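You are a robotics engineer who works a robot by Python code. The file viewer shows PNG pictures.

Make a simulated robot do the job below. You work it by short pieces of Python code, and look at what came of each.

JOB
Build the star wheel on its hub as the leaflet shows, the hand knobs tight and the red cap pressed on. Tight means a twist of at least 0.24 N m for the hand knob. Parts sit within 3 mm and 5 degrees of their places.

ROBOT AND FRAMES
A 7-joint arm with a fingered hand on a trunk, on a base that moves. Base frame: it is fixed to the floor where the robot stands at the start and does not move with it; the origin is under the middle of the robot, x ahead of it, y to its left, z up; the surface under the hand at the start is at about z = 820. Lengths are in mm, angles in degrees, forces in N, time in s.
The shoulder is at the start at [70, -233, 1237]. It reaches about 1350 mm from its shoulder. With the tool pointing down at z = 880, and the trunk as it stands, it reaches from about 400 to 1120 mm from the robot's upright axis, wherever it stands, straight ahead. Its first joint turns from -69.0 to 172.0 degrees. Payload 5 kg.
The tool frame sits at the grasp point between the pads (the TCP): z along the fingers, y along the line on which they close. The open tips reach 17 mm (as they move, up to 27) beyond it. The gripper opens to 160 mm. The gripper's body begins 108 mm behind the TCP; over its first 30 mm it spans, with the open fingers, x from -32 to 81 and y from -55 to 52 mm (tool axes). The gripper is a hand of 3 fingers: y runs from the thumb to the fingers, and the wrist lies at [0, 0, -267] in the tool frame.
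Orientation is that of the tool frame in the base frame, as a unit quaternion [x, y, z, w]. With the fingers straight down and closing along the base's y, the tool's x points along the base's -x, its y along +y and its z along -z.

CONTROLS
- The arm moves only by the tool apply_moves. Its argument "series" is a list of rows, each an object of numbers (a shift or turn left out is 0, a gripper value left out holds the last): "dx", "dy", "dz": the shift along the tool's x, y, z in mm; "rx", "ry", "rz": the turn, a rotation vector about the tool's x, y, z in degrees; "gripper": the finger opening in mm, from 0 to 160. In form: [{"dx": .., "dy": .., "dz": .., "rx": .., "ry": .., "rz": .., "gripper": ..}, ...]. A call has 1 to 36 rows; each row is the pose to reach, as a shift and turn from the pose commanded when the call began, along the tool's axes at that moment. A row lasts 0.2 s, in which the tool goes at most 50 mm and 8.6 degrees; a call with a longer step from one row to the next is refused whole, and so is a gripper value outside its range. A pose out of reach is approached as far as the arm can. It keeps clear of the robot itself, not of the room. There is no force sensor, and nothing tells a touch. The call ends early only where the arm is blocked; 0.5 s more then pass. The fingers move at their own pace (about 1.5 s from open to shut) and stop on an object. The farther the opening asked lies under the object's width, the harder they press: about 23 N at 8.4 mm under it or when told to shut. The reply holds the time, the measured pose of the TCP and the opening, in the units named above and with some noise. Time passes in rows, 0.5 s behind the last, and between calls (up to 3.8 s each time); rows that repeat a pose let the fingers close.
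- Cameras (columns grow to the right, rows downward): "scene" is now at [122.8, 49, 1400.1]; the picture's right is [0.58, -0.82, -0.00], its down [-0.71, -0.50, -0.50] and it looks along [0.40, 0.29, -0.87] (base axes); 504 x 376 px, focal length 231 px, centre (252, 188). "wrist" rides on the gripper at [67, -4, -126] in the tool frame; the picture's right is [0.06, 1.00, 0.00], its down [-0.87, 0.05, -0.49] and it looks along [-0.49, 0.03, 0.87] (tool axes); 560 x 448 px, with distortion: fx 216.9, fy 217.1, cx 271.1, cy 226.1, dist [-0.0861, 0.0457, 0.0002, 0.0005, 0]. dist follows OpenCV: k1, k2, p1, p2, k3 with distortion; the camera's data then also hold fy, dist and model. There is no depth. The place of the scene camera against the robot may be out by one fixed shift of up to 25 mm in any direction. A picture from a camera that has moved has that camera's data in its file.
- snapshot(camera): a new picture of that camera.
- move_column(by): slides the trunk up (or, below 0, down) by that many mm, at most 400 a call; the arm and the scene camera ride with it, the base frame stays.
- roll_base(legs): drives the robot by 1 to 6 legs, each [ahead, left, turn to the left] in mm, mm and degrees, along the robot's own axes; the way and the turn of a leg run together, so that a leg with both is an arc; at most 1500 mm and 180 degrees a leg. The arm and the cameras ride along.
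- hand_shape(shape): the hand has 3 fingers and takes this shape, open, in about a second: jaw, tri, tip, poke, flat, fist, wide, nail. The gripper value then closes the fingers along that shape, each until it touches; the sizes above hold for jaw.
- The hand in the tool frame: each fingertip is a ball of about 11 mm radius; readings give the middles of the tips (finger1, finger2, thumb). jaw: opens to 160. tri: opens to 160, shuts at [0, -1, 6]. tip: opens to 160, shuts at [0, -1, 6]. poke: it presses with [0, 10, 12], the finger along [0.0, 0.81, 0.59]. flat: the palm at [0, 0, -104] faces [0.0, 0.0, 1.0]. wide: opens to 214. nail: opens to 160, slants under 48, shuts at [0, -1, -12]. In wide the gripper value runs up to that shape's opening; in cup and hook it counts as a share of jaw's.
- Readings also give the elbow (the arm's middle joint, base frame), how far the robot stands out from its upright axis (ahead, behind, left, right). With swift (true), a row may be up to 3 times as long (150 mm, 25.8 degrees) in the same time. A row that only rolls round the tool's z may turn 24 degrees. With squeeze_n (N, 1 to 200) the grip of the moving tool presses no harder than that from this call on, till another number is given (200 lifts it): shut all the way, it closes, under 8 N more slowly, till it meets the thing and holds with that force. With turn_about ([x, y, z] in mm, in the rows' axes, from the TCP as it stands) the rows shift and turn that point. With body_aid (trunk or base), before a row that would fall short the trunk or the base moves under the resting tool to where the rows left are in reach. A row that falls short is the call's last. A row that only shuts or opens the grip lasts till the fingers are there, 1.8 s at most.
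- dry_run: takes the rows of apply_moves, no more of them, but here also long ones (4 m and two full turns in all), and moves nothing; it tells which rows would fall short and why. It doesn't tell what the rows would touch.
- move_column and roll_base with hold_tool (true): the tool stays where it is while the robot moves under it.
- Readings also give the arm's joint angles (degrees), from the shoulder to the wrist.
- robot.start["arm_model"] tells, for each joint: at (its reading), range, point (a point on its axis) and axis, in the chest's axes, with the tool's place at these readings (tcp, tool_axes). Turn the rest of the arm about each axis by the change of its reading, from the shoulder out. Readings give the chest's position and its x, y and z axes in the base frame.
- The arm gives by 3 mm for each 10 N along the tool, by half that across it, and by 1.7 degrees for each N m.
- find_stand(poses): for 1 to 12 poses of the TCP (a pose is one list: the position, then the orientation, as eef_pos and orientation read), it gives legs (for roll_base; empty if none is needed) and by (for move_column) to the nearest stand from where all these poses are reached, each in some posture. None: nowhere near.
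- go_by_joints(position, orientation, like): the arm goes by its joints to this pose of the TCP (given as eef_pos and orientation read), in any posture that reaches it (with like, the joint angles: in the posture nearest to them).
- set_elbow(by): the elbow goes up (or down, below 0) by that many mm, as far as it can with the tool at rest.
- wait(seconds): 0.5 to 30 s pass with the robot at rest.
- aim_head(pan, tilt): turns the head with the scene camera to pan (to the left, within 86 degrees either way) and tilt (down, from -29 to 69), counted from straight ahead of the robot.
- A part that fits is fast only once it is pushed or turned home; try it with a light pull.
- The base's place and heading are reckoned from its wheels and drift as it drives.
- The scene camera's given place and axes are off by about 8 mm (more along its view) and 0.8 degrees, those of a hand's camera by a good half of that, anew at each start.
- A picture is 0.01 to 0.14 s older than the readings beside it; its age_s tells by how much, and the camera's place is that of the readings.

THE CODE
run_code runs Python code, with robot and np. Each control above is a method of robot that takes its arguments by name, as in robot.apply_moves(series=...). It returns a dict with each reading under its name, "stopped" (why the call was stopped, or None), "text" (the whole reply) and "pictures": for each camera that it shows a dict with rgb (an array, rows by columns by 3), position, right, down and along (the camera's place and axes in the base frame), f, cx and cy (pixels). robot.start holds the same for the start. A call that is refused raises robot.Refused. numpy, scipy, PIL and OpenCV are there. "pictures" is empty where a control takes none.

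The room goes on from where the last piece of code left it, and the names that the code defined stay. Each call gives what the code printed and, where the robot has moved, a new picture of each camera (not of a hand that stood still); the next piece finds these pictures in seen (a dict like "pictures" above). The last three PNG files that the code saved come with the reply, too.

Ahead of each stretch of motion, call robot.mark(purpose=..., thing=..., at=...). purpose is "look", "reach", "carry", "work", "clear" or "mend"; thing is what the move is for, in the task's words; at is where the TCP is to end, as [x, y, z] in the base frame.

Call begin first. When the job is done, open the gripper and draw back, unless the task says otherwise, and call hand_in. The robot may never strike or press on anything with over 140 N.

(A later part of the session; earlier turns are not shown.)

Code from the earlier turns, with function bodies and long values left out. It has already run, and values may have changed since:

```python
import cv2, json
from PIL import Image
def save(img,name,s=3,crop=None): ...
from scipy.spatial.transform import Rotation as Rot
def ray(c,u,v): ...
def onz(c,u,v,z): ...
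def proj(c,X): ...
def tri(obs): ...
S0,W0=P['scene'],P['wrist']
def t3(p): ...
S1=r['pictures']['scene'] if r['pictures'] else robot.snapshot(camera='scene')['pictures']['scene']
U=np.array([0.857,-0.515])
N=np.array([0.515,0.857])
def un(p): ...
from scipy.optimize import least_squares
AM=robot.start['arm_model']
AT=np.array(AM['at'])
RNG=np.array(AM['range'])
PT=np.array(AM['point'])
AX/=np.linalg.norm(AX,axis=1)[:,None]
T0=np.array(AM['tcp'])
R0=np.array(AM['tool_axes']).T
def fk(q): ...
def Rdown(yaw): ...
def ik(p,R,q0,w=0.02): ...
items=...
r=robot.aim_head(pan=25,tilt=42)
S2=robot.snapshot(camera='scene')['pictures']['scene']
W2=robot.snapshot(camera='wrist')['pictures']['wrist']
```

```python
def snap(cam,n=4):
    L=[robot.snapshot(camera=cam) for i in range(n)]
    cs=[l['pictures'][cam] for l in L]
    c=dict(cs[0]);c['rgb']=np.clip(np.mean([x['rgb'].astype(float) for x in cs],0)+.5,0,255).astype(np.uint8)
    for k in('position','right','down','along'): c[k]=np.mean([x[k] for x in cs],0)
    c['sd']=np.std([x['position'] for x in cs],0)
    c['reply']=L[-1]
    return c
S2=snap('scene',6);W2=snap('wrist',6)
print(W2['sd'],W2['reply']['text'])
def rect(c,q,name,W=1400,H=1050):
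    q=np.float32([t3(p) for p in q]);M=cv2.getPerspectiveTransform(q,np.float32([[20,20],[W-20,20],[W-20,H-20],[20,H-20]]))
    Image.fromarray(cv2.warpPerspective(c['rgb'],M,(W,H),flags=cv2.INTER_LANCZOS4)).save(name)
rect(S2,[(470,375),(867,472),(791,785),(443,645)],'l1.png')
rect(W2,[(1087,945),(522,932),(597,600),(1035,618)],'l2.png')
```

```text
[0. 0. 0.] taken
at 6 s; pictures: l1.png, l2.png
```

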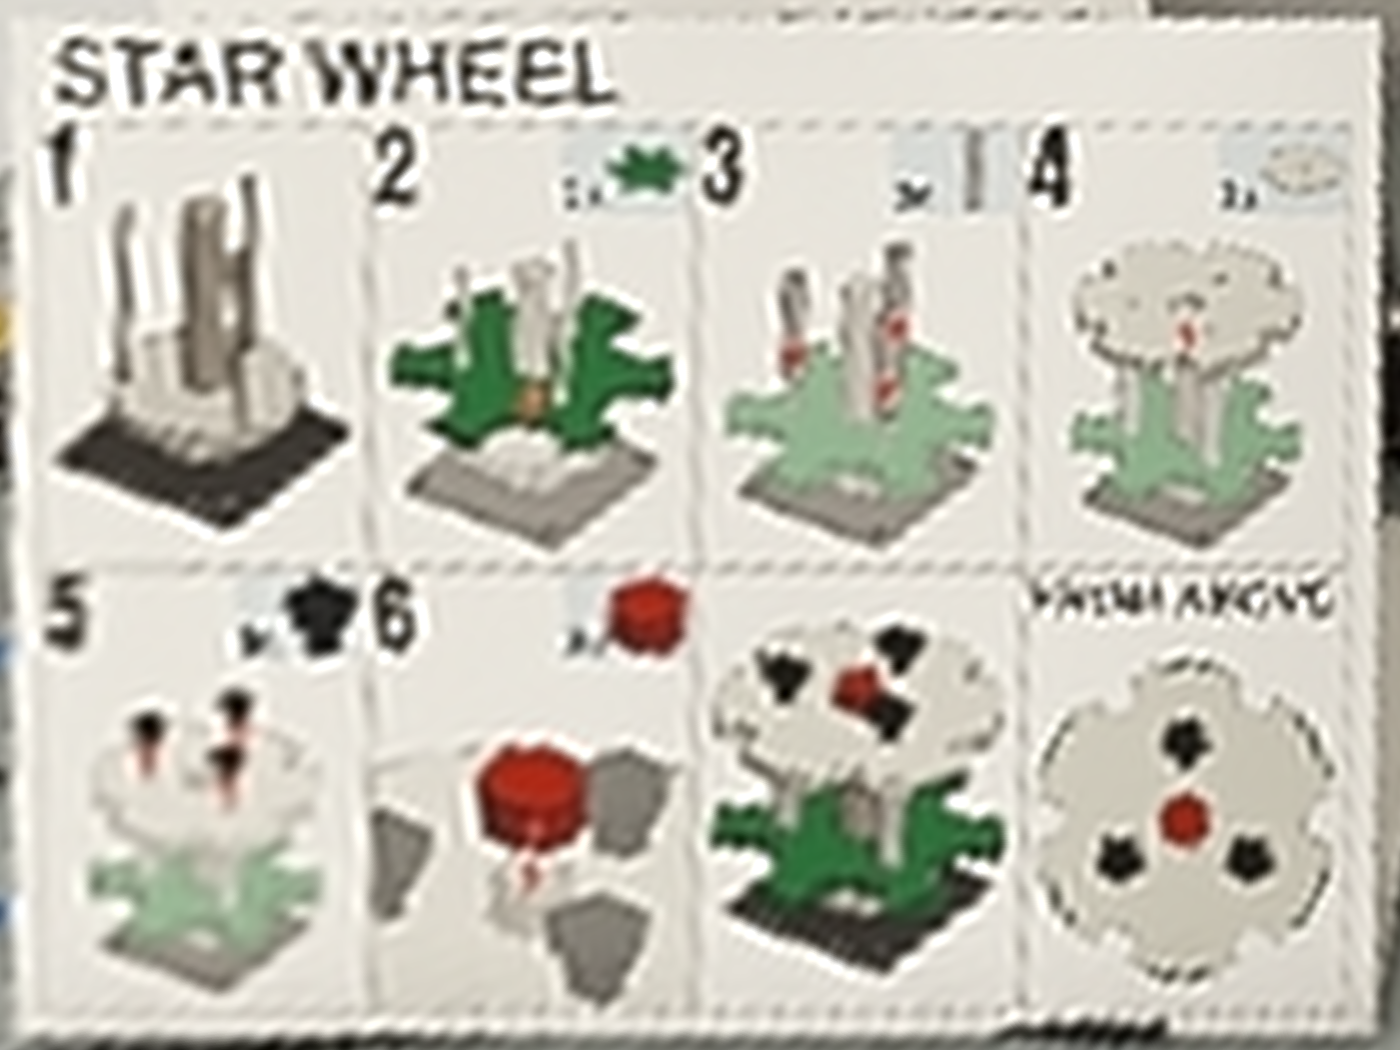

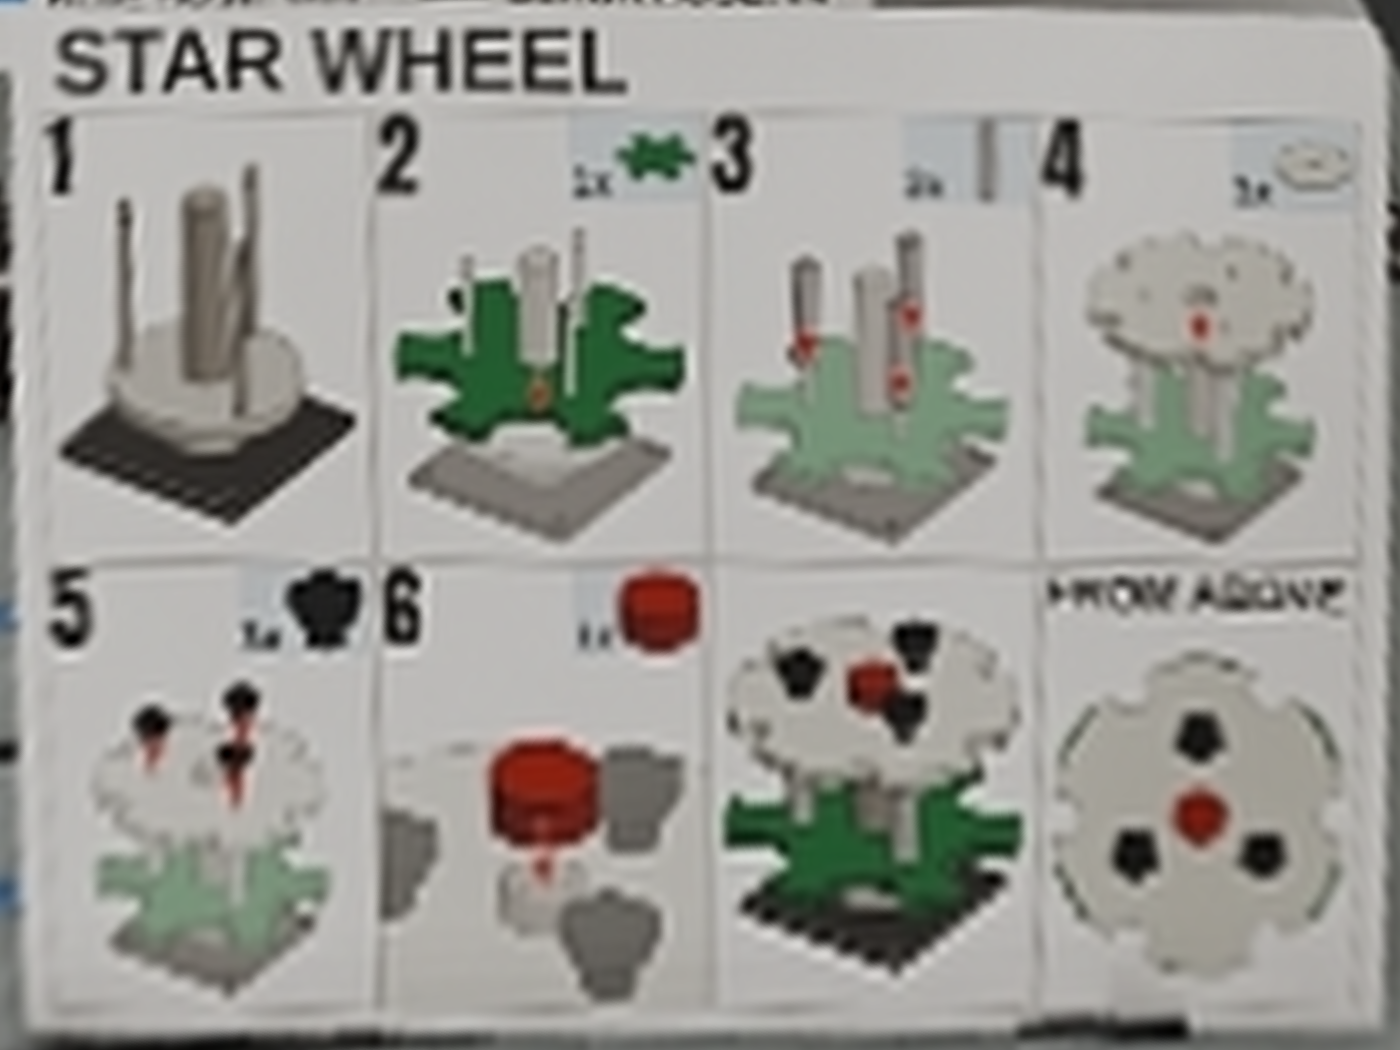

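```python
robot.mark(purpose='look',thing='hub and green star plate',at=[-192,315,1261])
r=robot.aim_head(pan=-33,tilt=43)
S3=snap('scene',6)
print({a:b for a,b in S3.items() if a not in('rgb','reply')})
save(S3['rgb'],'s3.png',3)
```

```text
{'position': array([  90. ,  -53.4, 1429.2]), 'right': array([ 0.4, -0.9,  0. ]), 'down': array([-0.6, -0.3, -0.7]), 'along': array([ 0.7,  0.3, -0.7]), 'f': 231.0, 'cx': 252.0, 'cy': 188.0, 'age_s': 0.099, 'sd': array([0., 0., 0.])}
at 8 s; pictures: scene, wrist, s3.png
```

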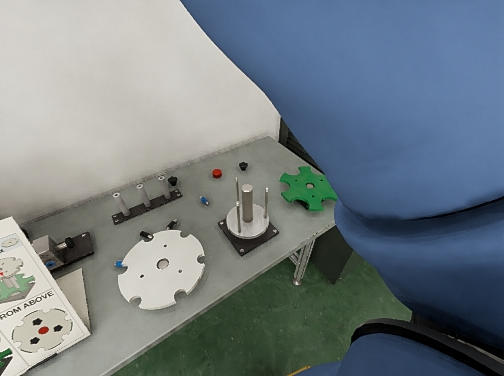

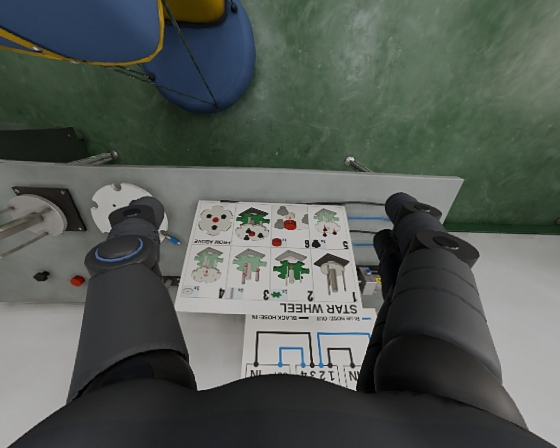

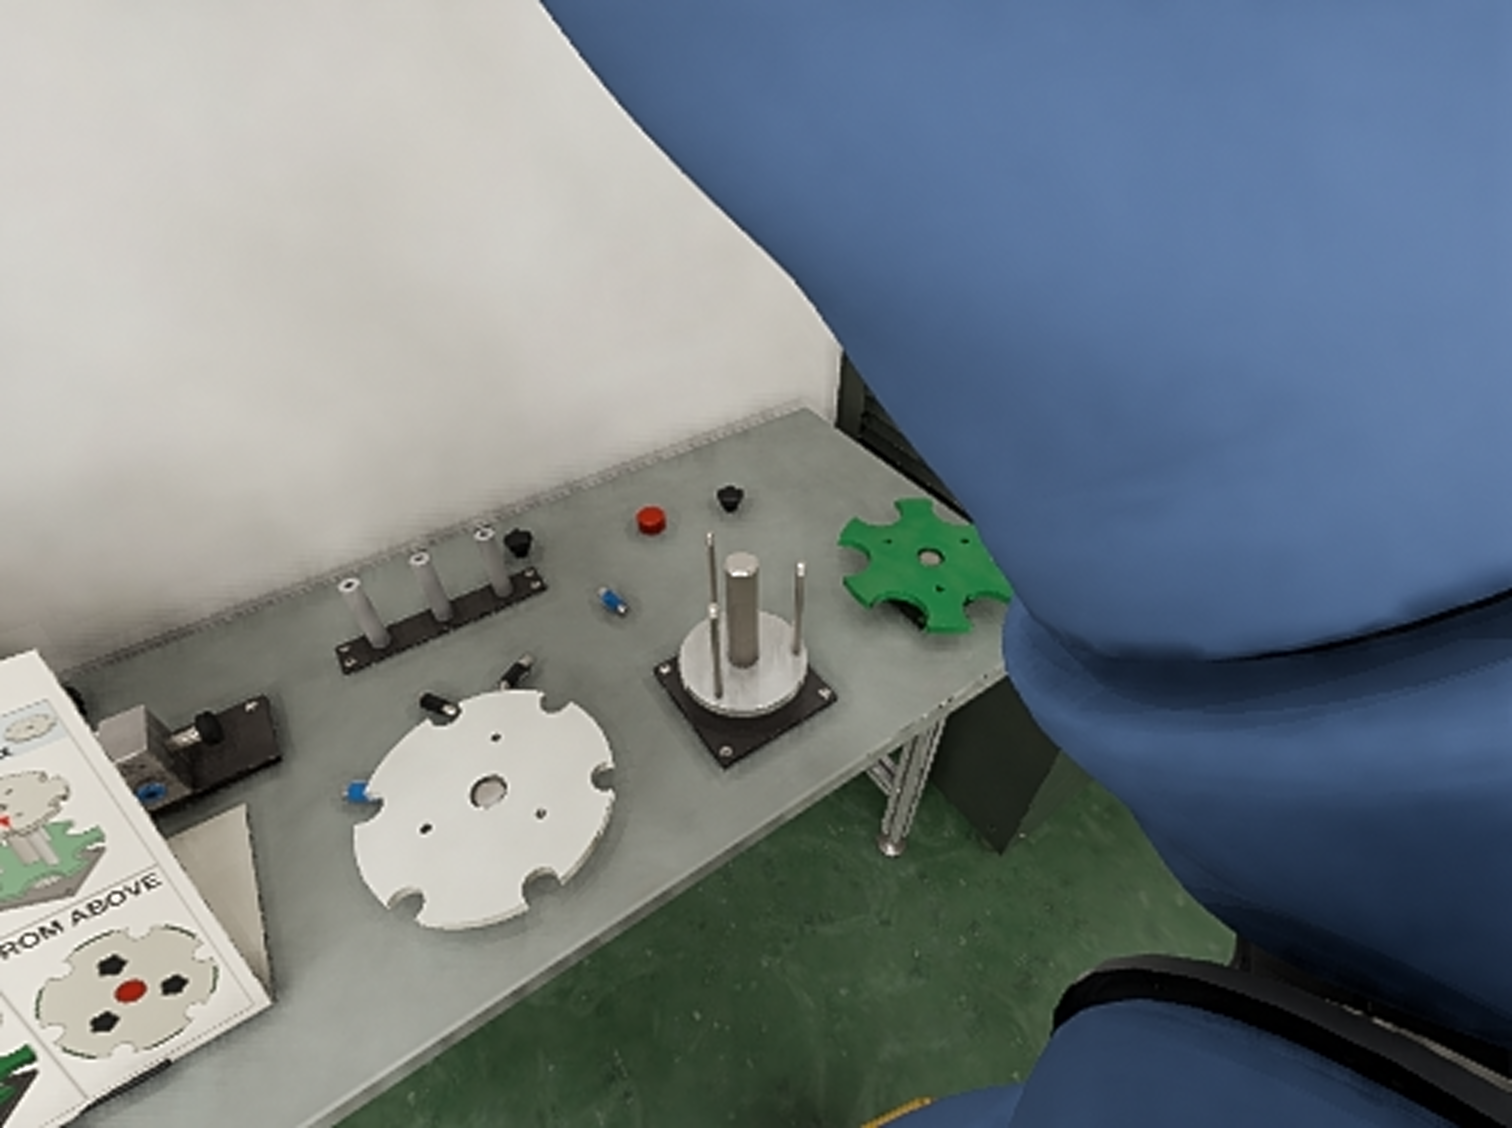

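```python
V={'S0':S0,'S1':S1,'S2':S2,'S3':S3,'W0':W0,'W2':W2}
OB={}
def add(v,s=3,off=(0,0),**k):
    for n,p in k.items(): OB[(v,n)]=((p[0]+.5)/s-.5+off[0],(p[1]+.5)/s-.5+off[1])
add('S0',wc=(651,602),wA=(660,547),wB=(702,636),wC=(590,627),cap=(836,316),k1=(931,303),sp1=(518,354),sp2=(591,334),sp3=(659,317),rs1=(508,418),rs2=(514,435),rs3=(698,365),rs4=(703,379),bs1=(835,501),bs2=(891,605),bs3=(1008,562),sh=(964,408),rA=(930,363),rB=(925,460),rC=(1037,421),gA=(1118,396),gB=(1215,411),gC=(1172,467),gc=(1168,424),cs=(422,463),lc=(237,398),lb=(420,562),fA=(903,462),fB=(897,546),fC=(990,513))
add('S1',sp1=(1007,578),sp2=(1081,599),sp3=(1160,621),rs3=(1162,679),rs4=(1162,698),cap=(1360,731),lc=(815,516),rA=(1503,892),rB=(1447,1000),fA=(1377,953),apR=(783,190),apL=(423,141),lcL=(370,390))
add('S2',wc=(1019,795),wA=(1054,760),wB=(1049,856),wC=(956,777),cap=(1352,686),sp1=(1028,550),sp2=(1096,567),sp3=(1168,585),rs1=(980,593),rs2=(976,605),rs3=(1172,645),rs4=(1171,660),bs1=(1254,847),bs2=(1268,990),bs3=(1463,1068),rA=(1474,780),rB=(1419,862),fA=(1369,860),fB=(1316,933),fC=(1467,991),cs=(898,584),lc=(867,472),lb=(852,645),lf=(791,785),apR=(829,208),apL=(507,168),lcL=(470,375))
add('S3',wc=(489,791),wA=(496,737),wB=(541,814),wC=(426,828),cap=(651,516),k1=(730,494),sp1=(349,584),sp2=(419,558),sp3=(484,534),rs1=(344,649),rs2=(350,663),rs3=(529,574),rs4=(536,585),bs1=(665,669),bs2=(726,752),bs3=(825,693),sh=(742,563),rA=(710,535),rB=(713,607),rC=(801,565),gA=(888,542),gB=(964,542),gC=(940,589),gc=(931,557),cs=(252,706),lc=(35,650),lb=(245,803),lf=(272,1003),fB=(719,695),fC=(797,654))
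add('W0',wc=(689,372),wA=(725,438),wB=(618,371),wC=(723,306),cap=(774,783),k1=(702,834),sp1=(1009,561),sp2=(948,626),sp3=(893,686),rs1=(1020,506),rs2=(1000,489),rs3=(871,672),rs4=(853,660),bs1=(640,597),bs2=(524,524),rA=(544,735),cs=(1074,391),lc=(1086,168),lb=(996,275),lf=(795,82),k3=(1316,305),k2=(903,710))
add('W2',bs1=(240,686),bs2=(189,578),bs3=(52,575),cap=(231,842),k1=(121,830),wB=(343,616),lc=(522,932),lcL=(1087,945),lf=(597,600))
add('S0',k2=(688,324));add('S3',k2=(518,540));add('S2',k2=(1186,607));add('S1',k2=(1180,638))
EPOCH={'S0':0,'S1':0,'W0':0}
def corr(c,m,b=None):
    R=np.array([c['right'],c['down'],c['along']]).T
    u,_,vt=np.linalg.svd(R);R=u@vt
    p=np.array(c['position'])+R@m[:3];R=R@Rot.from_rotvec(np.radians(m[3:6])).as_matrix()
    if b is not None:
        Rb=Rot.from_euler('z',b[2],degrees=True).as_matrix();p=Rb@p+[b[0],b[1],0];R=Rb@R
    d=dict(c);d.update(position=p,right=R[:,0],down=R[:,1],along=R[:,2]);return d
def cams(x):
    out={}
    for v,c in V.items():
        b=x[12:15] if EPOCH.get(v,1)==0 else None
        if v[0]=='S':
            cc=dict(c);h=0 if b is not None else 56
            cc['position']=np.array(c['position'])+Rot.from_euler('z',h,degrees=True).apply(x[15:18])
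            out[v]=corr(cc,x[:6],b)
        else: out[v]=corr(c,x[6:12],b)
    return out
def BA(verbose=True):
    names=sorted({n for v,n in OB if sum(1 for (a,b) in OB if b==n)>=2})
    X0=np.array([tri([(V[v],*OB[(v,m)]) for v,m in OB if m==n])[0] for n in names])
    idx={n:i for i,n in enumerate(names)}
    byv={v:[(idx[n],OB[(vv,n)]) for vv,n in OB if vv==v and n in idx] for v in V}
    sig=np.r_[6,6,8,.6,.6,.6,3,3,4,.35,.35,.35,6,6,.6,10,10,10]
    def f(x):
        C=cams(x);X=x[18:].reshape(-1,3);r=[x[:18]/sig]
        for v,l in byv.items():
            if l: r.append(((proj(C[v],X[[i for i,_ in l]])-np.array([p for _,p in l]))/0.4).ravel())
        return np.concatenate(r)
    s=least_squares(f,np.r_[np.zeros(18),X0.ravel()],loss='soft_l1')
    x=s.x;X={n:x[18:].reshape(-1,3)[i] for n,i in idx.items()};C=cams(x)
    if verbose:
        print('scene',np.round(x[:6],2),np.round(x[15:18],1),'wrist',np.round(x[6:12],2),'base',np.round(x[12:15],2))
        for n in names: print(n,X[n],un(X[n]),max(np.abs(proj(C[v],X[n])[0]-OB[(v,m)]).max() for v,m in OB if m==n).round(1))
    return x,X,C
np.set_printoptions(precision=2,suppress=True,linewidth=160)
xb,X,C=BA()
```

```text
scene [-6.84 12.45 11.32 -0.57 -0.55 -0.41] [2.7 2.1 1.8] wrist [-0.1  -0.84 -0.39 -0.49 -0.57 -0.02] base [-1.27  2.35  0.79]
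apL [-171.04 1021.36 1192.46] [-672.59  787.22 1192.46] 0.0
apR [ 197.21  830.91 1183.05] [-258.91  813.65 1183.05] 0.1
bs1 [465.31 228.73 826.9 ] [280.98 435.66 826.9 ] 0.6
bs2 [403.08 126.8  824.25] [280.14 316.25 824.25] 0.9
bs3 [507.55  62.94 822.95] [402.56 315.33 822.95] 1.2
cap [668.94 364.5  836.76] [385.57 656.88 836.76] 1.0
cs [256.73 589.24 826.11] [-83.44 637.19 826.11] 0.8
fA [515.91 190.48 867.53] [344.04 428.94 867.53] 0.4
fB [430.77 146.2  871.48] [293.88 347.14 871.48] 0.2
fC [513.55  98.32 864.48] [389.48 348.74 864.48] 0.5
gA [721.9   61.57 857.94] [586.97 424.54 857.94] 0.0
gB [753.35 -22.5  863.02] [657.21 368.69 863.02] 0.2
gC [665.2  -13.93 860.48] [577.26 330.64 860.48] 0.1
gc [716.98   7.9  857.37] [610.39 376.01 857.37] 0.0
k1 [743.66 284.76 844.73] [490.67 627.02 844.73] 0.7
k2 [560.1  488.52 842.19] [228.41 707.11 842.19] 0.5
lb [181.12 512.76 812.82] [-108.85  532.71  812.82] 0.8
lc [ 159.73  480.45 1076.21] [-110.54  494.   1076.21] 1.2
lcL [-193.57  690.91 1084.13] [-521.71  492.42 1084.13] 0.4
lf [ 78.4  351.67 814.46] [-113.92  341.76  814.46] 0.9
rA [514.32 191.05 988.35] [342.38 428.6  988.35] 1.1
rB [433.21 147.45 988.66] [295.32 349.47 988.66] 1.3
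rC [510.4   98.69 990.75] [386.58 347.43 990.75] 0.2
rs1 [351.72 566.65 821.94] [  9.6  666.76 821.94] 1.1
rs2 [340.1  546.6  820.56] [  9.97 643.59 820.56] 0.7
rs3 [530.84 454.68 821.69] [220.77 663.05 821.69] 0.5
rs4 [518.51 435.36 821.43] [220.16 640.14 821.43] 0.4
sh [493.25 148.67 987.81] [346.15 381.43 987.81] 0.1
sp1 [376.21 538.62 910.26] [ 45.02 655.34 910.26] 0.6
sp2 [434.68 500.38 911.54] [114.83 652.69 911.54] 0.5
sp3 [493.33 463.22 911.85] [184.23 651.04 911.85] 0.4
wA [309.92 312.89 865.58] [104.46 427.76 865.58] 0.4
wB [266.91 231.94 863.41] [109.29 336.23 863.41] 1.3
wC [218.13 310.29 863.97] [ 27.14 378.26 863.97] 0.5
wc [265.16 285.15 864.19] [ 80.39 380.93 864.19] 0.8
at 8 s; pictures: none, as the robot has not moved
```

```python
def toolpose(r): return np.array(r['eef_pos'],float),Rot.from_quat(r['orientation']).as_matrix()
def ortho(c,O,ex,ey,xr,yr,s=4):
    xs=np.arange(xr[0],xr[1],1/s);ys=np.arange(yr[1],yr[0],-1/s)
    G=np.array(O)+xs[None,:,None]*np.array(ex)+ys[:,None,None]*np.array(ey)
    uv=proj(c,G.reshape(-1,3)).reshape(len(ys),len(xs),2).astype(np.float32)
    return cv2.remap(c['rgb'],uv[...,0],uv[...,1],cv2.INTER_CUBIC)
def grid(im,xr,yr,s,step=20,col=(255,255,0),a=.35):
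    im=im.copy();o=im.copy()
    for x in range(int(np.ceil(xr[0]/step))*step,int(xr[1]),step):
        X_=int(round((x-xr[0])*s));cv2.line(o,(X_,0),(X_,im.shape[0]),col,1)
    for y in range(int(np.ceil(yr[0]/step))*step,int(yr[1]),step):
        Y_=int(round((yr[1]-y)*s));cv2.line(o,(0,Y_),(im.shape[1],Y_),col,1)
    im=cv2.addWeighted(o,a,im,1-a,0)
    for x in range(int(np.ceil(xr[0]/step))*step,int(xr[1]),step): cv2.putText(im,str(x),(int((x-xr[0])*s)+2,12),0,.4,(255,0,255),1)
    for y in range(int(np.ceil(yr[0]/step))*step,int(yr[1]),step): cv2.putText(im,str(y),(2,int((yr[1]-y)*s)-2),0,.4,(255,0,255),1)
    return im
def gam(im,g=0.6): return (255*(im/255.)**g).astype(np.uint8)
p0,Rt0=toolpose(robot.start)
cS1=corr(dict(S1,position=S1['position']+xb[15:18]),xb[:6])
a=grid(gam(ortho(cS1,p0,Rt0[:,1],-Rt0[:,2],(-130,130),(-30,160),4)),(-130,130),(-30,160),4)
Image.fromarray(a).save('h1.png')
a=grid(ortho(C['S0'],[717,8,861],[1,0,0],[0,1,0],(-130,130),(-130,130),4),(-130,130),(-130,130),4);Image.fromarray(a).save('g0.png')
a=grid(ortho(C['W0'],[265,285,864],[1,0,0],[0,1,0],(-130,130),(-130,130),4),(-130,130),(-130,130),4);Image.fromarray(a).save('wh0.png')
```

```text
at 8 s; pictures: h1.png, g0.png, wh0.png
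```

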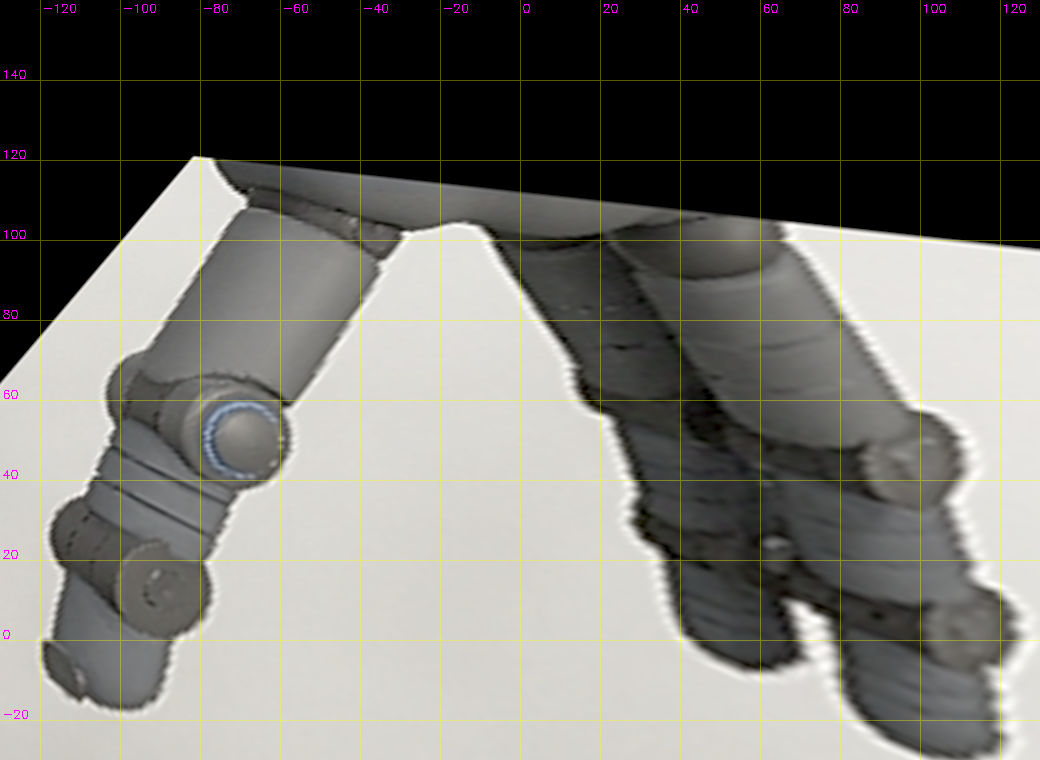

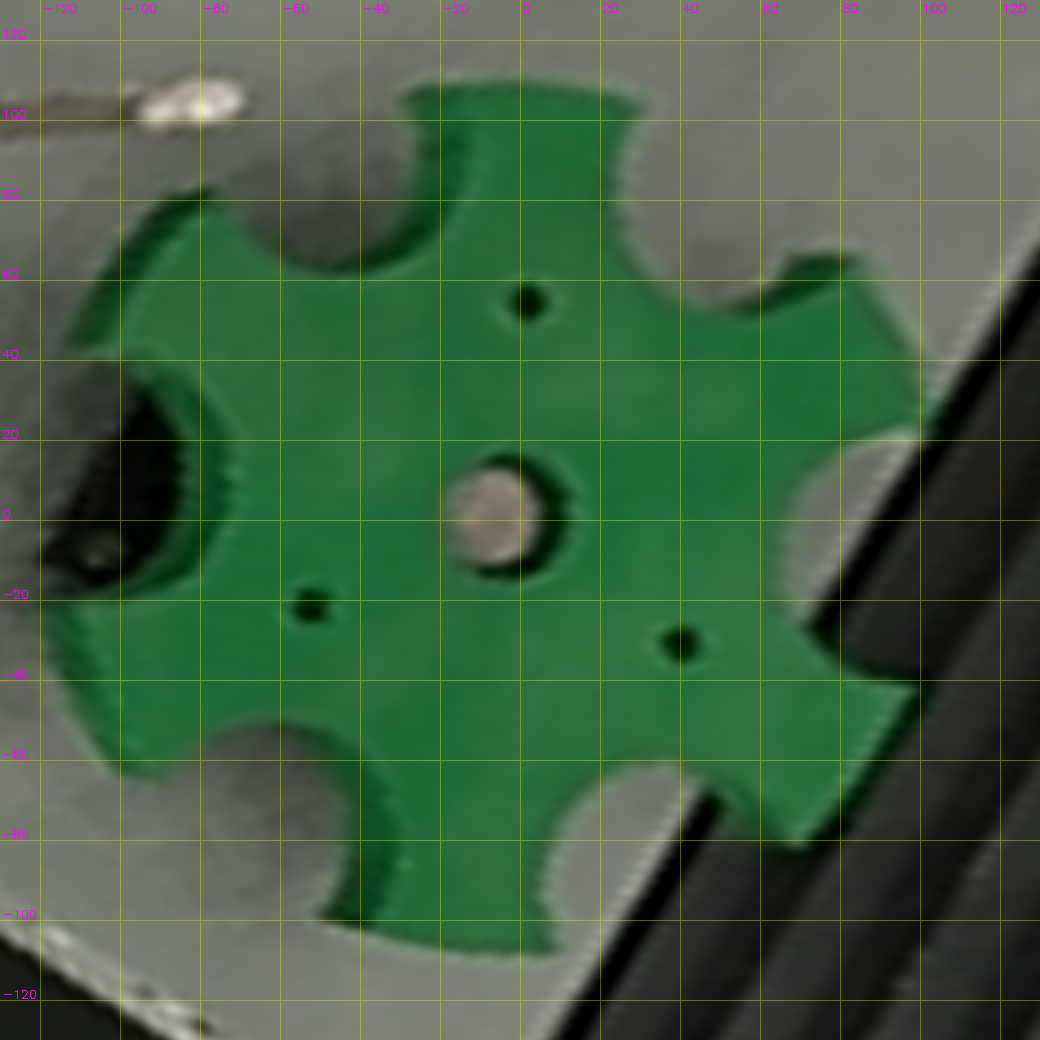

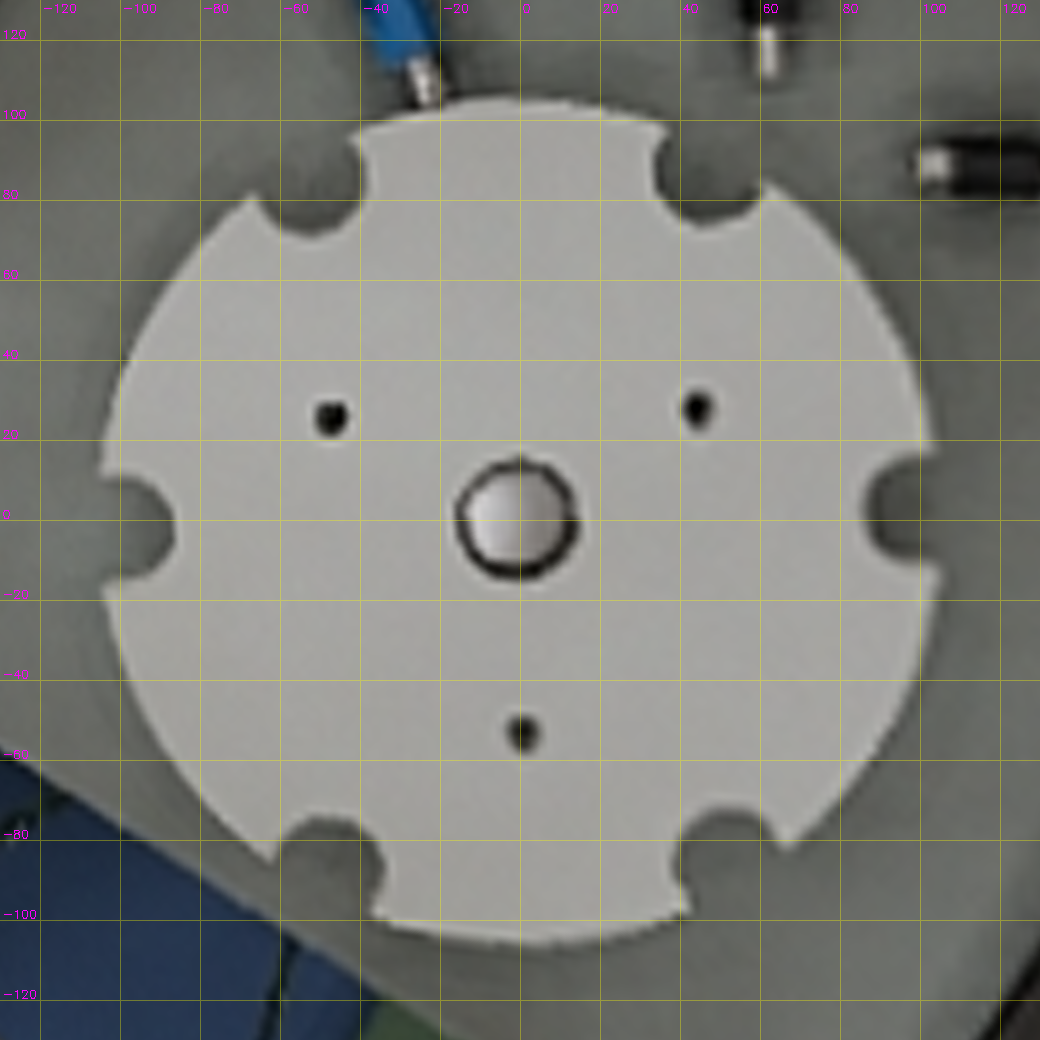

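```python
from scipy.spatial.transform import Slerp
def B(u,n,z): return np.r_[u*U+n*N,z]/np.r_[U@U,U@U,1]
def Rtool(yaw,lean=0,side=0):
    # lean>0: wrist moves toward tool -x
    return Rdown(yaw)@Rot.from_euler('y',lean,degrees=True).as_matrix()@Rot.from_euler('x',side,degrees=True).as_matrix()
print(Rdown(0).T@(Rtool(0,10)@[0,0,-267]))
CMD={'p':np.array([-192.4,315.8,1261.4]),'R':Rdown(56.05),'g':160}
LOG=[]
def rows_for(poses):
    p0,R0_=CMD['p'],CMD['R'];rows=[]
    for p,R,g in poses:
        d=R0_.T@(p-p0);rv=np.degrees(Rot.from_matrix(R0_.T@R).as_rotvec())
        row=dict(dx=d[0],dy=d[1],dz=d[2],rx=rv[0],ry=rv[1],rz=rv[2]);row={k:round(float(v),3) for k,v in row.items()}
        if g is not None: row['gripper']=round(float(g),2)
        rows.append(row)
    return rows
def path(wps,step=42,rstep=7.5,ease=True,rnd=25):
    # wps: list of (p,R,g[,step]); rounded polyline, even pace, eased ends
    P=[(CMD['p'],CMD['R'],CMD['g'],step)]
    for w in wps: P.append((np.array(w[0],float),P[-1][1] if w[1] is None else w[1],P[-1][2] if w[2] is None else w[2],w[3] if len(w)>3 else step))
    T=[0]
    for a,b in zip(P[:-1],P[1:]):
        T.append(T[-1]+max(np.linalg.norm(b[0]-a[0])/b[3],np.degrees(Rot.from_matrix(a[1].T@b[1]).magnitude())/rstep,1e-3))
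    T=np.array(T);sl=Slerp(T,Rot.from_matrix([x[1] for x in P]))
    e=1.0 if ease and T[-1]>2.5 else 0
    n=int(np.ceil(T[-1]+e-1e-6));out=[]
    w=np.ones(n)
    if e: w[0]=w[-1]=0.5
    ts=np.cumsum(w)/w.sum()*T[-1]
    for t in ts:
        t=min(t,T[-1])
        out.append((np.array([np.interp(t,T,[x[0][k] for x in P]) for k in range(3)]),sl(t).as_matrix(),float(np.interp(t,T,[x[2] for x in P]))))
    return out
def status(r):
    p,R=toolpose(r);e=p-CMD['p'];er=np.degrees(Rot.from_matrix(R@CMD['R'].T).as_rotvec())
    print('t',r['clock'],'stopped',r['stopped'],'pos',p,'err',e,'rot err',er,'grip',r['gripper_width'],'tips',r['fingertips'],'\n q',r['joint angles'],'elbow',r['elbow'],'chest',r['chest position'])
def run(poses,quiet=False,**k):
    global LAST
    r=robot.apply_moves(series=rows_for(poses),**k);LAST=r
    CMD['p'],CMD['R']=poses[-1][0].copy(),poses[-1][1].copy()
    if poses[-1][2] is not None: CMD['g']=poses[-1][2]
    LOG.append((dict(CMD),{a:b for a,b in r.items() if a!='pictures'}))
    if not quiet: status(r)
    if r['stopped'] or 'short' in r['text']: print('!!!',r['text'])
    return r
def dry(poses): print(robot.dry_run(series=rows_for(poses))['text'])
def look(name,n=4,s=3,sv=True):
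    c=snap('wrist',n);c['cmd']=dict(CMD);c['tool']=toolpose(LAST);c['tips']=LAST['fingertips'];V[name]=c
    if sv: save(c['rgb'],name+'.png',s)
    return c
pA=path([(B(200,430,1085),Rtool(58),160)])
print(len(pA));dry(pA+[(B(410,430,1050),Rtool(66,4),160),(B(610,376,960),Rtool(85,10),160),(B(610,376,860),Rtool(85,10),160),(B(610,376,1030),Rtool(85,10),160),(B(343,378,1030),Rtool(58,10),160),(B(343,378,880),Rtool(58,10),160)])
```

```text
[ -46.36    0.   -262.94]
16
would fall short: row 18, 20, 21 (row 18: joint 3, 5 at its end (1 is at the shoulder); short by 19.0 mm and 2.0 degrees; another posture of the arm reaches the last pose; with body_aid the robot looks for a place from which the rows are in reach)
fingertips at the last pose, as now bent (base frame): [[403.0, 179.0, 879.0], [419.0, 204.0, 873.0], [566.0, 95.0, 877.0]]
at 8 s; pictures: scene, wrist
```

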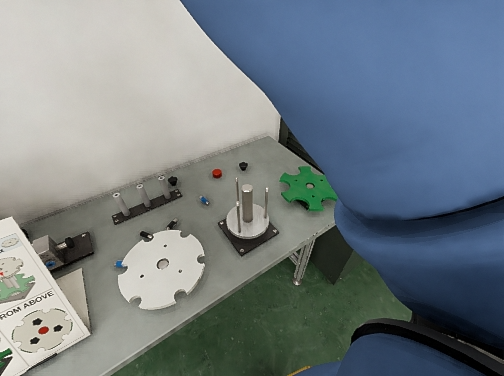

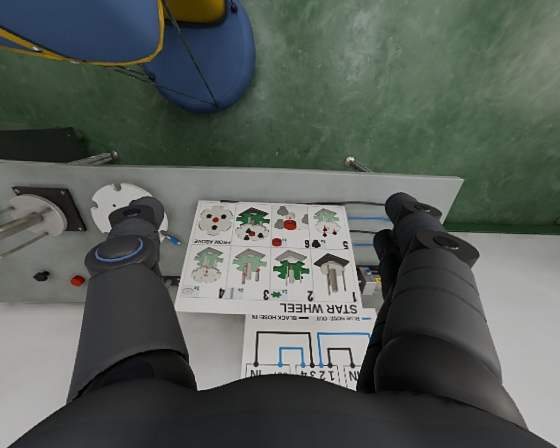

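```python
LAST=r
CH=np.array([-38.4,-137.9,1236.8]);RC=np.array(r['chest axes']).T
def margin_ik(p,R,col=0,q0=None,joints=6):
    pc=RC.T@(np.array(p)-CH-[0,0,col]);Rc=RC.T@R
    def f(q):
        t,Rq,_=fk(q);m=np.minimum(q-RNG[:,0],RNG[:,1]-q)[:joints]
        return np.r_[(t-pc),np.degrees(Rot.from_matrix(Rq@Rc.T).as_rotvec())*5,0.5*np.exp(-m/12)]
    s=least_squares(f,np.array([112,50,-120,125,-70,5,70.]) if q0 is None else q0,x_scale=10,max_nfev=200)
    q=s.x;return q,np.minimum(q-RNG[:,0],RNG[:,1]-q)[:joints].min(),np.linalg.norm(s.fun[:6]),RC@fk(q)[2][3]+CH+[0,0,col]
K={'green hi':(B(610,376,960),Rtool(85,10)),'green lo':(B(610,376,860),Rtool(85,10)),'hub hi':(B(343,378,1020),Rtool(58,10)),'hub lo':(B(343,378,880),Rtool(58,10)),'hub sp':(B(343,378,1080),Rtool(58)),'rodC sp':(B(390,350,1080),Rtool(58)),'white':(B(80,380,860),Rtool(58)),'sp':(B(45,655,900),Rtool(58)),'k1':(B(490,627,835),Rtool(58)),'k3':(B(-226,741,835),Rtool(58))}
for col in (0,100,180,260):
    print('col',col)
    for k,(p,R) in K.items():
        q,m,e,el=margin_ik(p,R,col);print('  ',k,q.round(0),round(m,1),round(e,1),un(el).round(0))
```

```text
col 0
   green hi [ 141.   66. -145.  118.  -85.   15.   13.] -1.5 0.0 [ 789.   68. 1408.]
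   green lo [ 127.   69. -140.  117.  -81.    7.   14.] 3.2 0.0 [ 798.   89. 1350.]
   hub hi [ 136.   46. -131.  130.  -70.   30.   73.] 13.9 0.0 [ 677.  195. 1515.]
   hub lo [ 119.   48. -129.  129.  -68.   14.   73.] 14.8 0.0 [ 689.  255. 1411.]
   hub sp [ 145.   49. -130.  135.  -70.   27.   76.] 9.2 0.0 [ 692.  138. 1543.]
   rodC sp [ 149.   55. -133.  137.  -74.   27.   71.] 7.0 0.0 [ 730.   90. 1519.]
   white [ 114.   18. -121.  130.  -59.    3.  105.] 13.6 0.0 [ 445.  413. 1440.]
   sp [ 113.   11. -123.   92.  -60.   21.   79.] 23.6 0.0 [ 374.  433. 1436.]
   k1 [ 110.   48. -127.   95.  -67.   11.   43.] 17.3 0.0 [ 688.  280. 1352.]
   k3 [  99.  -21. -122.   45.  -69.   30.   67.] 2.4 0.0 [  74.  439. 1294.]
col 100
   green hi [ 127.   69. -140.  117.  -81.    7.   14.] 3.2 0.0 [ 798.   89. 1450.]
   green lo [ 111.   69. -133.  114.  -75.   -0.   13.] 8.9 0.0 [ 799.  112. 1394.]
   hub hi [ 124.   48. -130.  130.  -69.   18.   74.] 14.0 0.0 [ 687.  240. 1542.]
   hub lo [ 107.   48. -127.  126.  -66.    5.   71.] 17.5 0.0 [ 690.  284. 1430.]
   hub sp [ 133.   50. -129.  136.  -69.   15.   78.] 7.6 0.0 [ 704.  189. 1578.]
   rodC sp [ 136.   57. -132.  139.  -72.   14.   73.] 5.3 0.0 [ 744.  136. 1556.]
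   white [ 103.   17. -122.  126.  -60.   -6.  102.] 17.6 0.0 [ 441.  445. 1437.]
   sp [ 104.   11. -123.   90.  -60.   14.   77.] 23.9 0.0 [ 374.  458. 1454.]
   k1 [  99.   47. -123.   91.  -63.    6.   42.] 20.7 0.0 [ 687.  297. 1382.]
   k3 [  89.  -22. -121.   38.  -69.   24.   63.] 0.8 0.0 [  60.  436. 1311.]
col 180
   green hi [ 114.   69. -135.  114.  -76.    1.   13.] 7.7 0.0 [ 800.  107. 1485.]
   green lo [  98.   68. -128.  109.  -70.   -5.   11.] 13.9 0.0 [ 794.  132. 1429.]
   hub hi [ 114.   48. -129.  128.  -67.   10.   73.] 15.9 0.0 [ 690.  268. 1559.]
   hub lo [  97.   47. -126.  121.  -65.   -2.   68.] 19.2 0.0 [ 687.  298. 1444.]
   hub sp [ 122.   51. -128.  136.  -68.    5.   77.] 8.2 0.0 [ 709.  225. 1598.]
   rodC sp [ 125.   58. -130.  138.  -71.    4.   72.] 6.0 0.0 [ 751.  169. 1579.]
   white [  94.   18. -123.  122.  -60.  -13.   97.] 22.4 0.0 [ 443.  453. 1432.]
   sp [  97.   10. -122.   86.  -60.    9.   74.] 24.2 0.0 [ 372.  468. 1465.]
   k1 [  91.   46. -120.   87.  -60.    2.   39.] 23.6 0.0 [ 680.  307. 1404.]
   k3 [  83.  -26. -130.   30.  -64.   27.   63.] -2.6 0.0 [  31.  417. 1335.]
col 260
   green hi [ 101.   68. -129.  111.  -71.   -4.   11.] 12.7 0.0 [ 796.  127. 1520.]
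   green lo [  86.   66. -123.  104.  -65.   -8.    8.] 19.0 0.0 [ 785.  150. 1460.]
   hub hi [ 104.   48. -127.  125.  -66.    3.   70.] 17.9 0.0 [ 690.  289. 1573.]
   hub lo [  87.   46. -123.  116.  -63.   -7.   64.] 21.3 0.0 [ 680.  305. 1458.]
   hub sp [ 111.   51. -127.  133.  -67.   -4.   75.] 10.6 0.0 [ 712.  252. 1612.]
   rodC sp [ 113.   59. -128.  136.  -69.   -5.   70.] 8.4 0.0 [ 753.  194. 1598.]
   white [  85.   18. -123.  116.  -60.  -19.   92.] 23.7 0.0 [ 447.  447. 1427.]
   sp [  90.   10. -121.   81.  -59.    4.   71.] 24.6 0.0 [ 366.  471. 1473.]
   k1 [  82.   45. -117.   81.  -57.   -1.   36.] 26.6 0.0 [ 666.  314. 1425.]
   k3 [  76.  -30. -149.   22.  -52.   40.   71.] -7.4 0.1 [  -2.  384. 1352.]
at 8 s; pictures: none, as the robot has not moved
```

```python
for col in (0,200):
  for yaw in (85,-35,205):
    for z in (860,1020):
        q,m,e,el=margin_ik(B(610,376,z),Rtool(yaw,10),col);print(col,yaw,z,q.round(0),round(m,1),round(e,1),un(el).round(0))
  for yaw in (58,-62,178):
    for z in (880,1020):
        q,m,e,el=margin_ik(B(343,378,z),Rtool(yaw,10),col);print('hub',col,yaw,z,q.round(0),round(m,1),round(e,1),un(el).round(0))
print(onz(C['S0'],*t3((1148,20)),1000),onz(C['S0'],*t3((1062,225)),820))
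```

```text
0 85 860 [ 127.   69. -140.  117.  -81.    7.   14.] 3.2 0.0 [ 798.   89. 1350.]
0 85 1020 [ 149.   64. -148.  118.  -88.   21.   11.] -3.7 0.0 [ 778.   56. 1447.]
0 -35 860 [ 124.   83. -130.  117.  -77.    9.  124.] 6.8 0.0 [ 833.  -21. 1269.]
0 -35 1020 [ 154.   79. -144.  117.  -88.   21.  125.] -4.0 0.0 [ 826.  -29. 1337.]
0 205 860 [ 126.   82. -132.  127.  -79.  -10. -106.] 5.3 0.0 [ 831.   -9. 1280.]
0 205 1020 [ 156.   77. -145.  128.  -88.    6. -104.] -4.3 0.0 [ 821.  -24. 1357.]
hub 0 58 880 [ 119.   48. -129.  129.  -68.   14.   73.] 14.8 0.0 [ 689.  255. 1411.]
hub 0 58 1020 [ 136.   46. -131.  130.  -70.   30.   73.] 13.9 0.0 [ 677.  195. 1515.]
hub 0 -62 880 [ 116.   61. -123.  137.  -65.   -1.  191.] 6.7 0.0 [ 766.  167. 1349.]
hub 0 -62 1020 [ 136.   60. -126.  138.  -67.   16.  194.] 5.8 0.0 [ 756.  120. 1445.]
hub 0 178 880 [ 121.   43. -131.  139.  -69.   -4.  -34.] 5.4 0.0 [ 655.  278. 1439.]
hub 0 178 1020 [ 140.   43. -131.  140.  -70.   14.  -36.] 4.4 0.0 [ 650.  196. 1550.]
200 85 860 [  95.   67. -127.  108.  -69.   -6.   10.] 15.2 0.0 [ 793.  136. 1437.]
200 85 1020 [ 120.   69. -137.  116.  -79.    4.   13.] 5.4 0.0 [ 800.   98. 1527.]
200 -35 860 [  84.   79. -112.  109.  -59.   -1.  118.] 25.3 0.0 [ 826.   25. 1409.]
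200 -35 1020 [ 115.   83. -126.  116.  -74.    6.  123.] 10.4 0.0 [ 833.  -15. 1459.]
200 205 860 [  83.   78. -113.  118.  -60.  -24. -114.] 24.5 0.0 [ 824.   32. 1405.]
200 205 1020 [ 117.   82. -128.  126.  -75.  -13. -107.] 8.8 0.0 [ 831.   -3. 1466.]
hub 200 58 880 [  94.   47. -125.  120.  -64.   -3.   67.] 19.7 0.0 [ 685.  301. 1447.]
hub 200 58 1020 [ 112.   48. -128.  127.  -67.    8.   72.] 16.6 0.0 [ 691.  274. 1563.]
hub 200 -62 880 [  85.   61. -114.  127.  -57.  -19.  178.] 16.6 0.0 [ 763.  193. 1394.]
hub 200 -62 1020 [ 107.   62. -121.  135.  -63.   -7.  188.] 8.7 0.0 [ 767.  181. 1503.]
hub 200 178 880 [  95.   43. -128.  128.  -67.  -24.  -40.] 15.8 0.0 [ 657.  329. 1450.]
hub 200 178 1020 [ 113.   43. -131.  136.  -69.  -11.  -35.] 7.5 0.0 [ 656.  303. 1584.]
[1114.77  255.73 1000.  ] [999.98 234.3  820.  ]
at 8 s; pictures: none, as the robot has not moved
```

```python
robot.mark(purpose='reach',thing='green star plate',at=list(B(610,376,960).round(0)))
r=robot.move_column(by=200,hold_tool=True);LAST=r;status(r)
CMD['p'],CMD['R']=toolpose(r)
pA=path([(B(205,430,1075),Rtool(58),160)])
dry(pA+[(B(410,430,1050),Rtool(66,4),160),(B(610,376,960),Rtool(85,10),160),(B(610,376,860),Rtool(85,10),160),(B(610,376,920),Rtool(85,10),160),(B(560,376,1020),Rtool(78,10),160),(B(343,378,1020),Rtool(58,10),160),(B(343,378,880),Rtool(58,10),160)])
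if not r['stopped']:
    r=run(pA);look('WA')
```

```text
t 11.3 stopped None pos [-192.7  315.5 1260.9] err [-0.3 -0.3 -0.5] rot err [0. 0. 0.] grip 160.0 tips [[14.8, 90.4, 6.5], [-15.3, 89.7, 6.0], [0.5, -92.7, 5.1]] 
 q [120.8, -22.0, -82.9, 109.3, -74.9, 24.9, 136.4] elbow [231.3, 283.1, 1701.6] chest [-39.0, -135.7, 1435.2]
every row is in reach
fingertips at the last pose, as now bent (base frame): [[404.0, 179.0, 879.0], [419.0, 205.0, 874.0], [566.0, 96.0, 878.0]]
t 15.0 stopped None pos [ 396.9  258.8 1076.3] err [-0.36 -4.22  1.3 ] rot err [-0.04 -0.16 -0.2 ] grip 160.0 tips [[14.8, 90.4, 6.5], [-15.3, 89.7, 6.0], [0.5, -92.7, 5.1]] 
 q [112.4, 34.6, -118.3, 129.6, -67.2, 4.5, 89.7] elbow [690.8, -1.3, 1605.3] chest [-32.6, -138.0, 1437.5]
at 15 s; pictures: scene, wrist, WA.png
```

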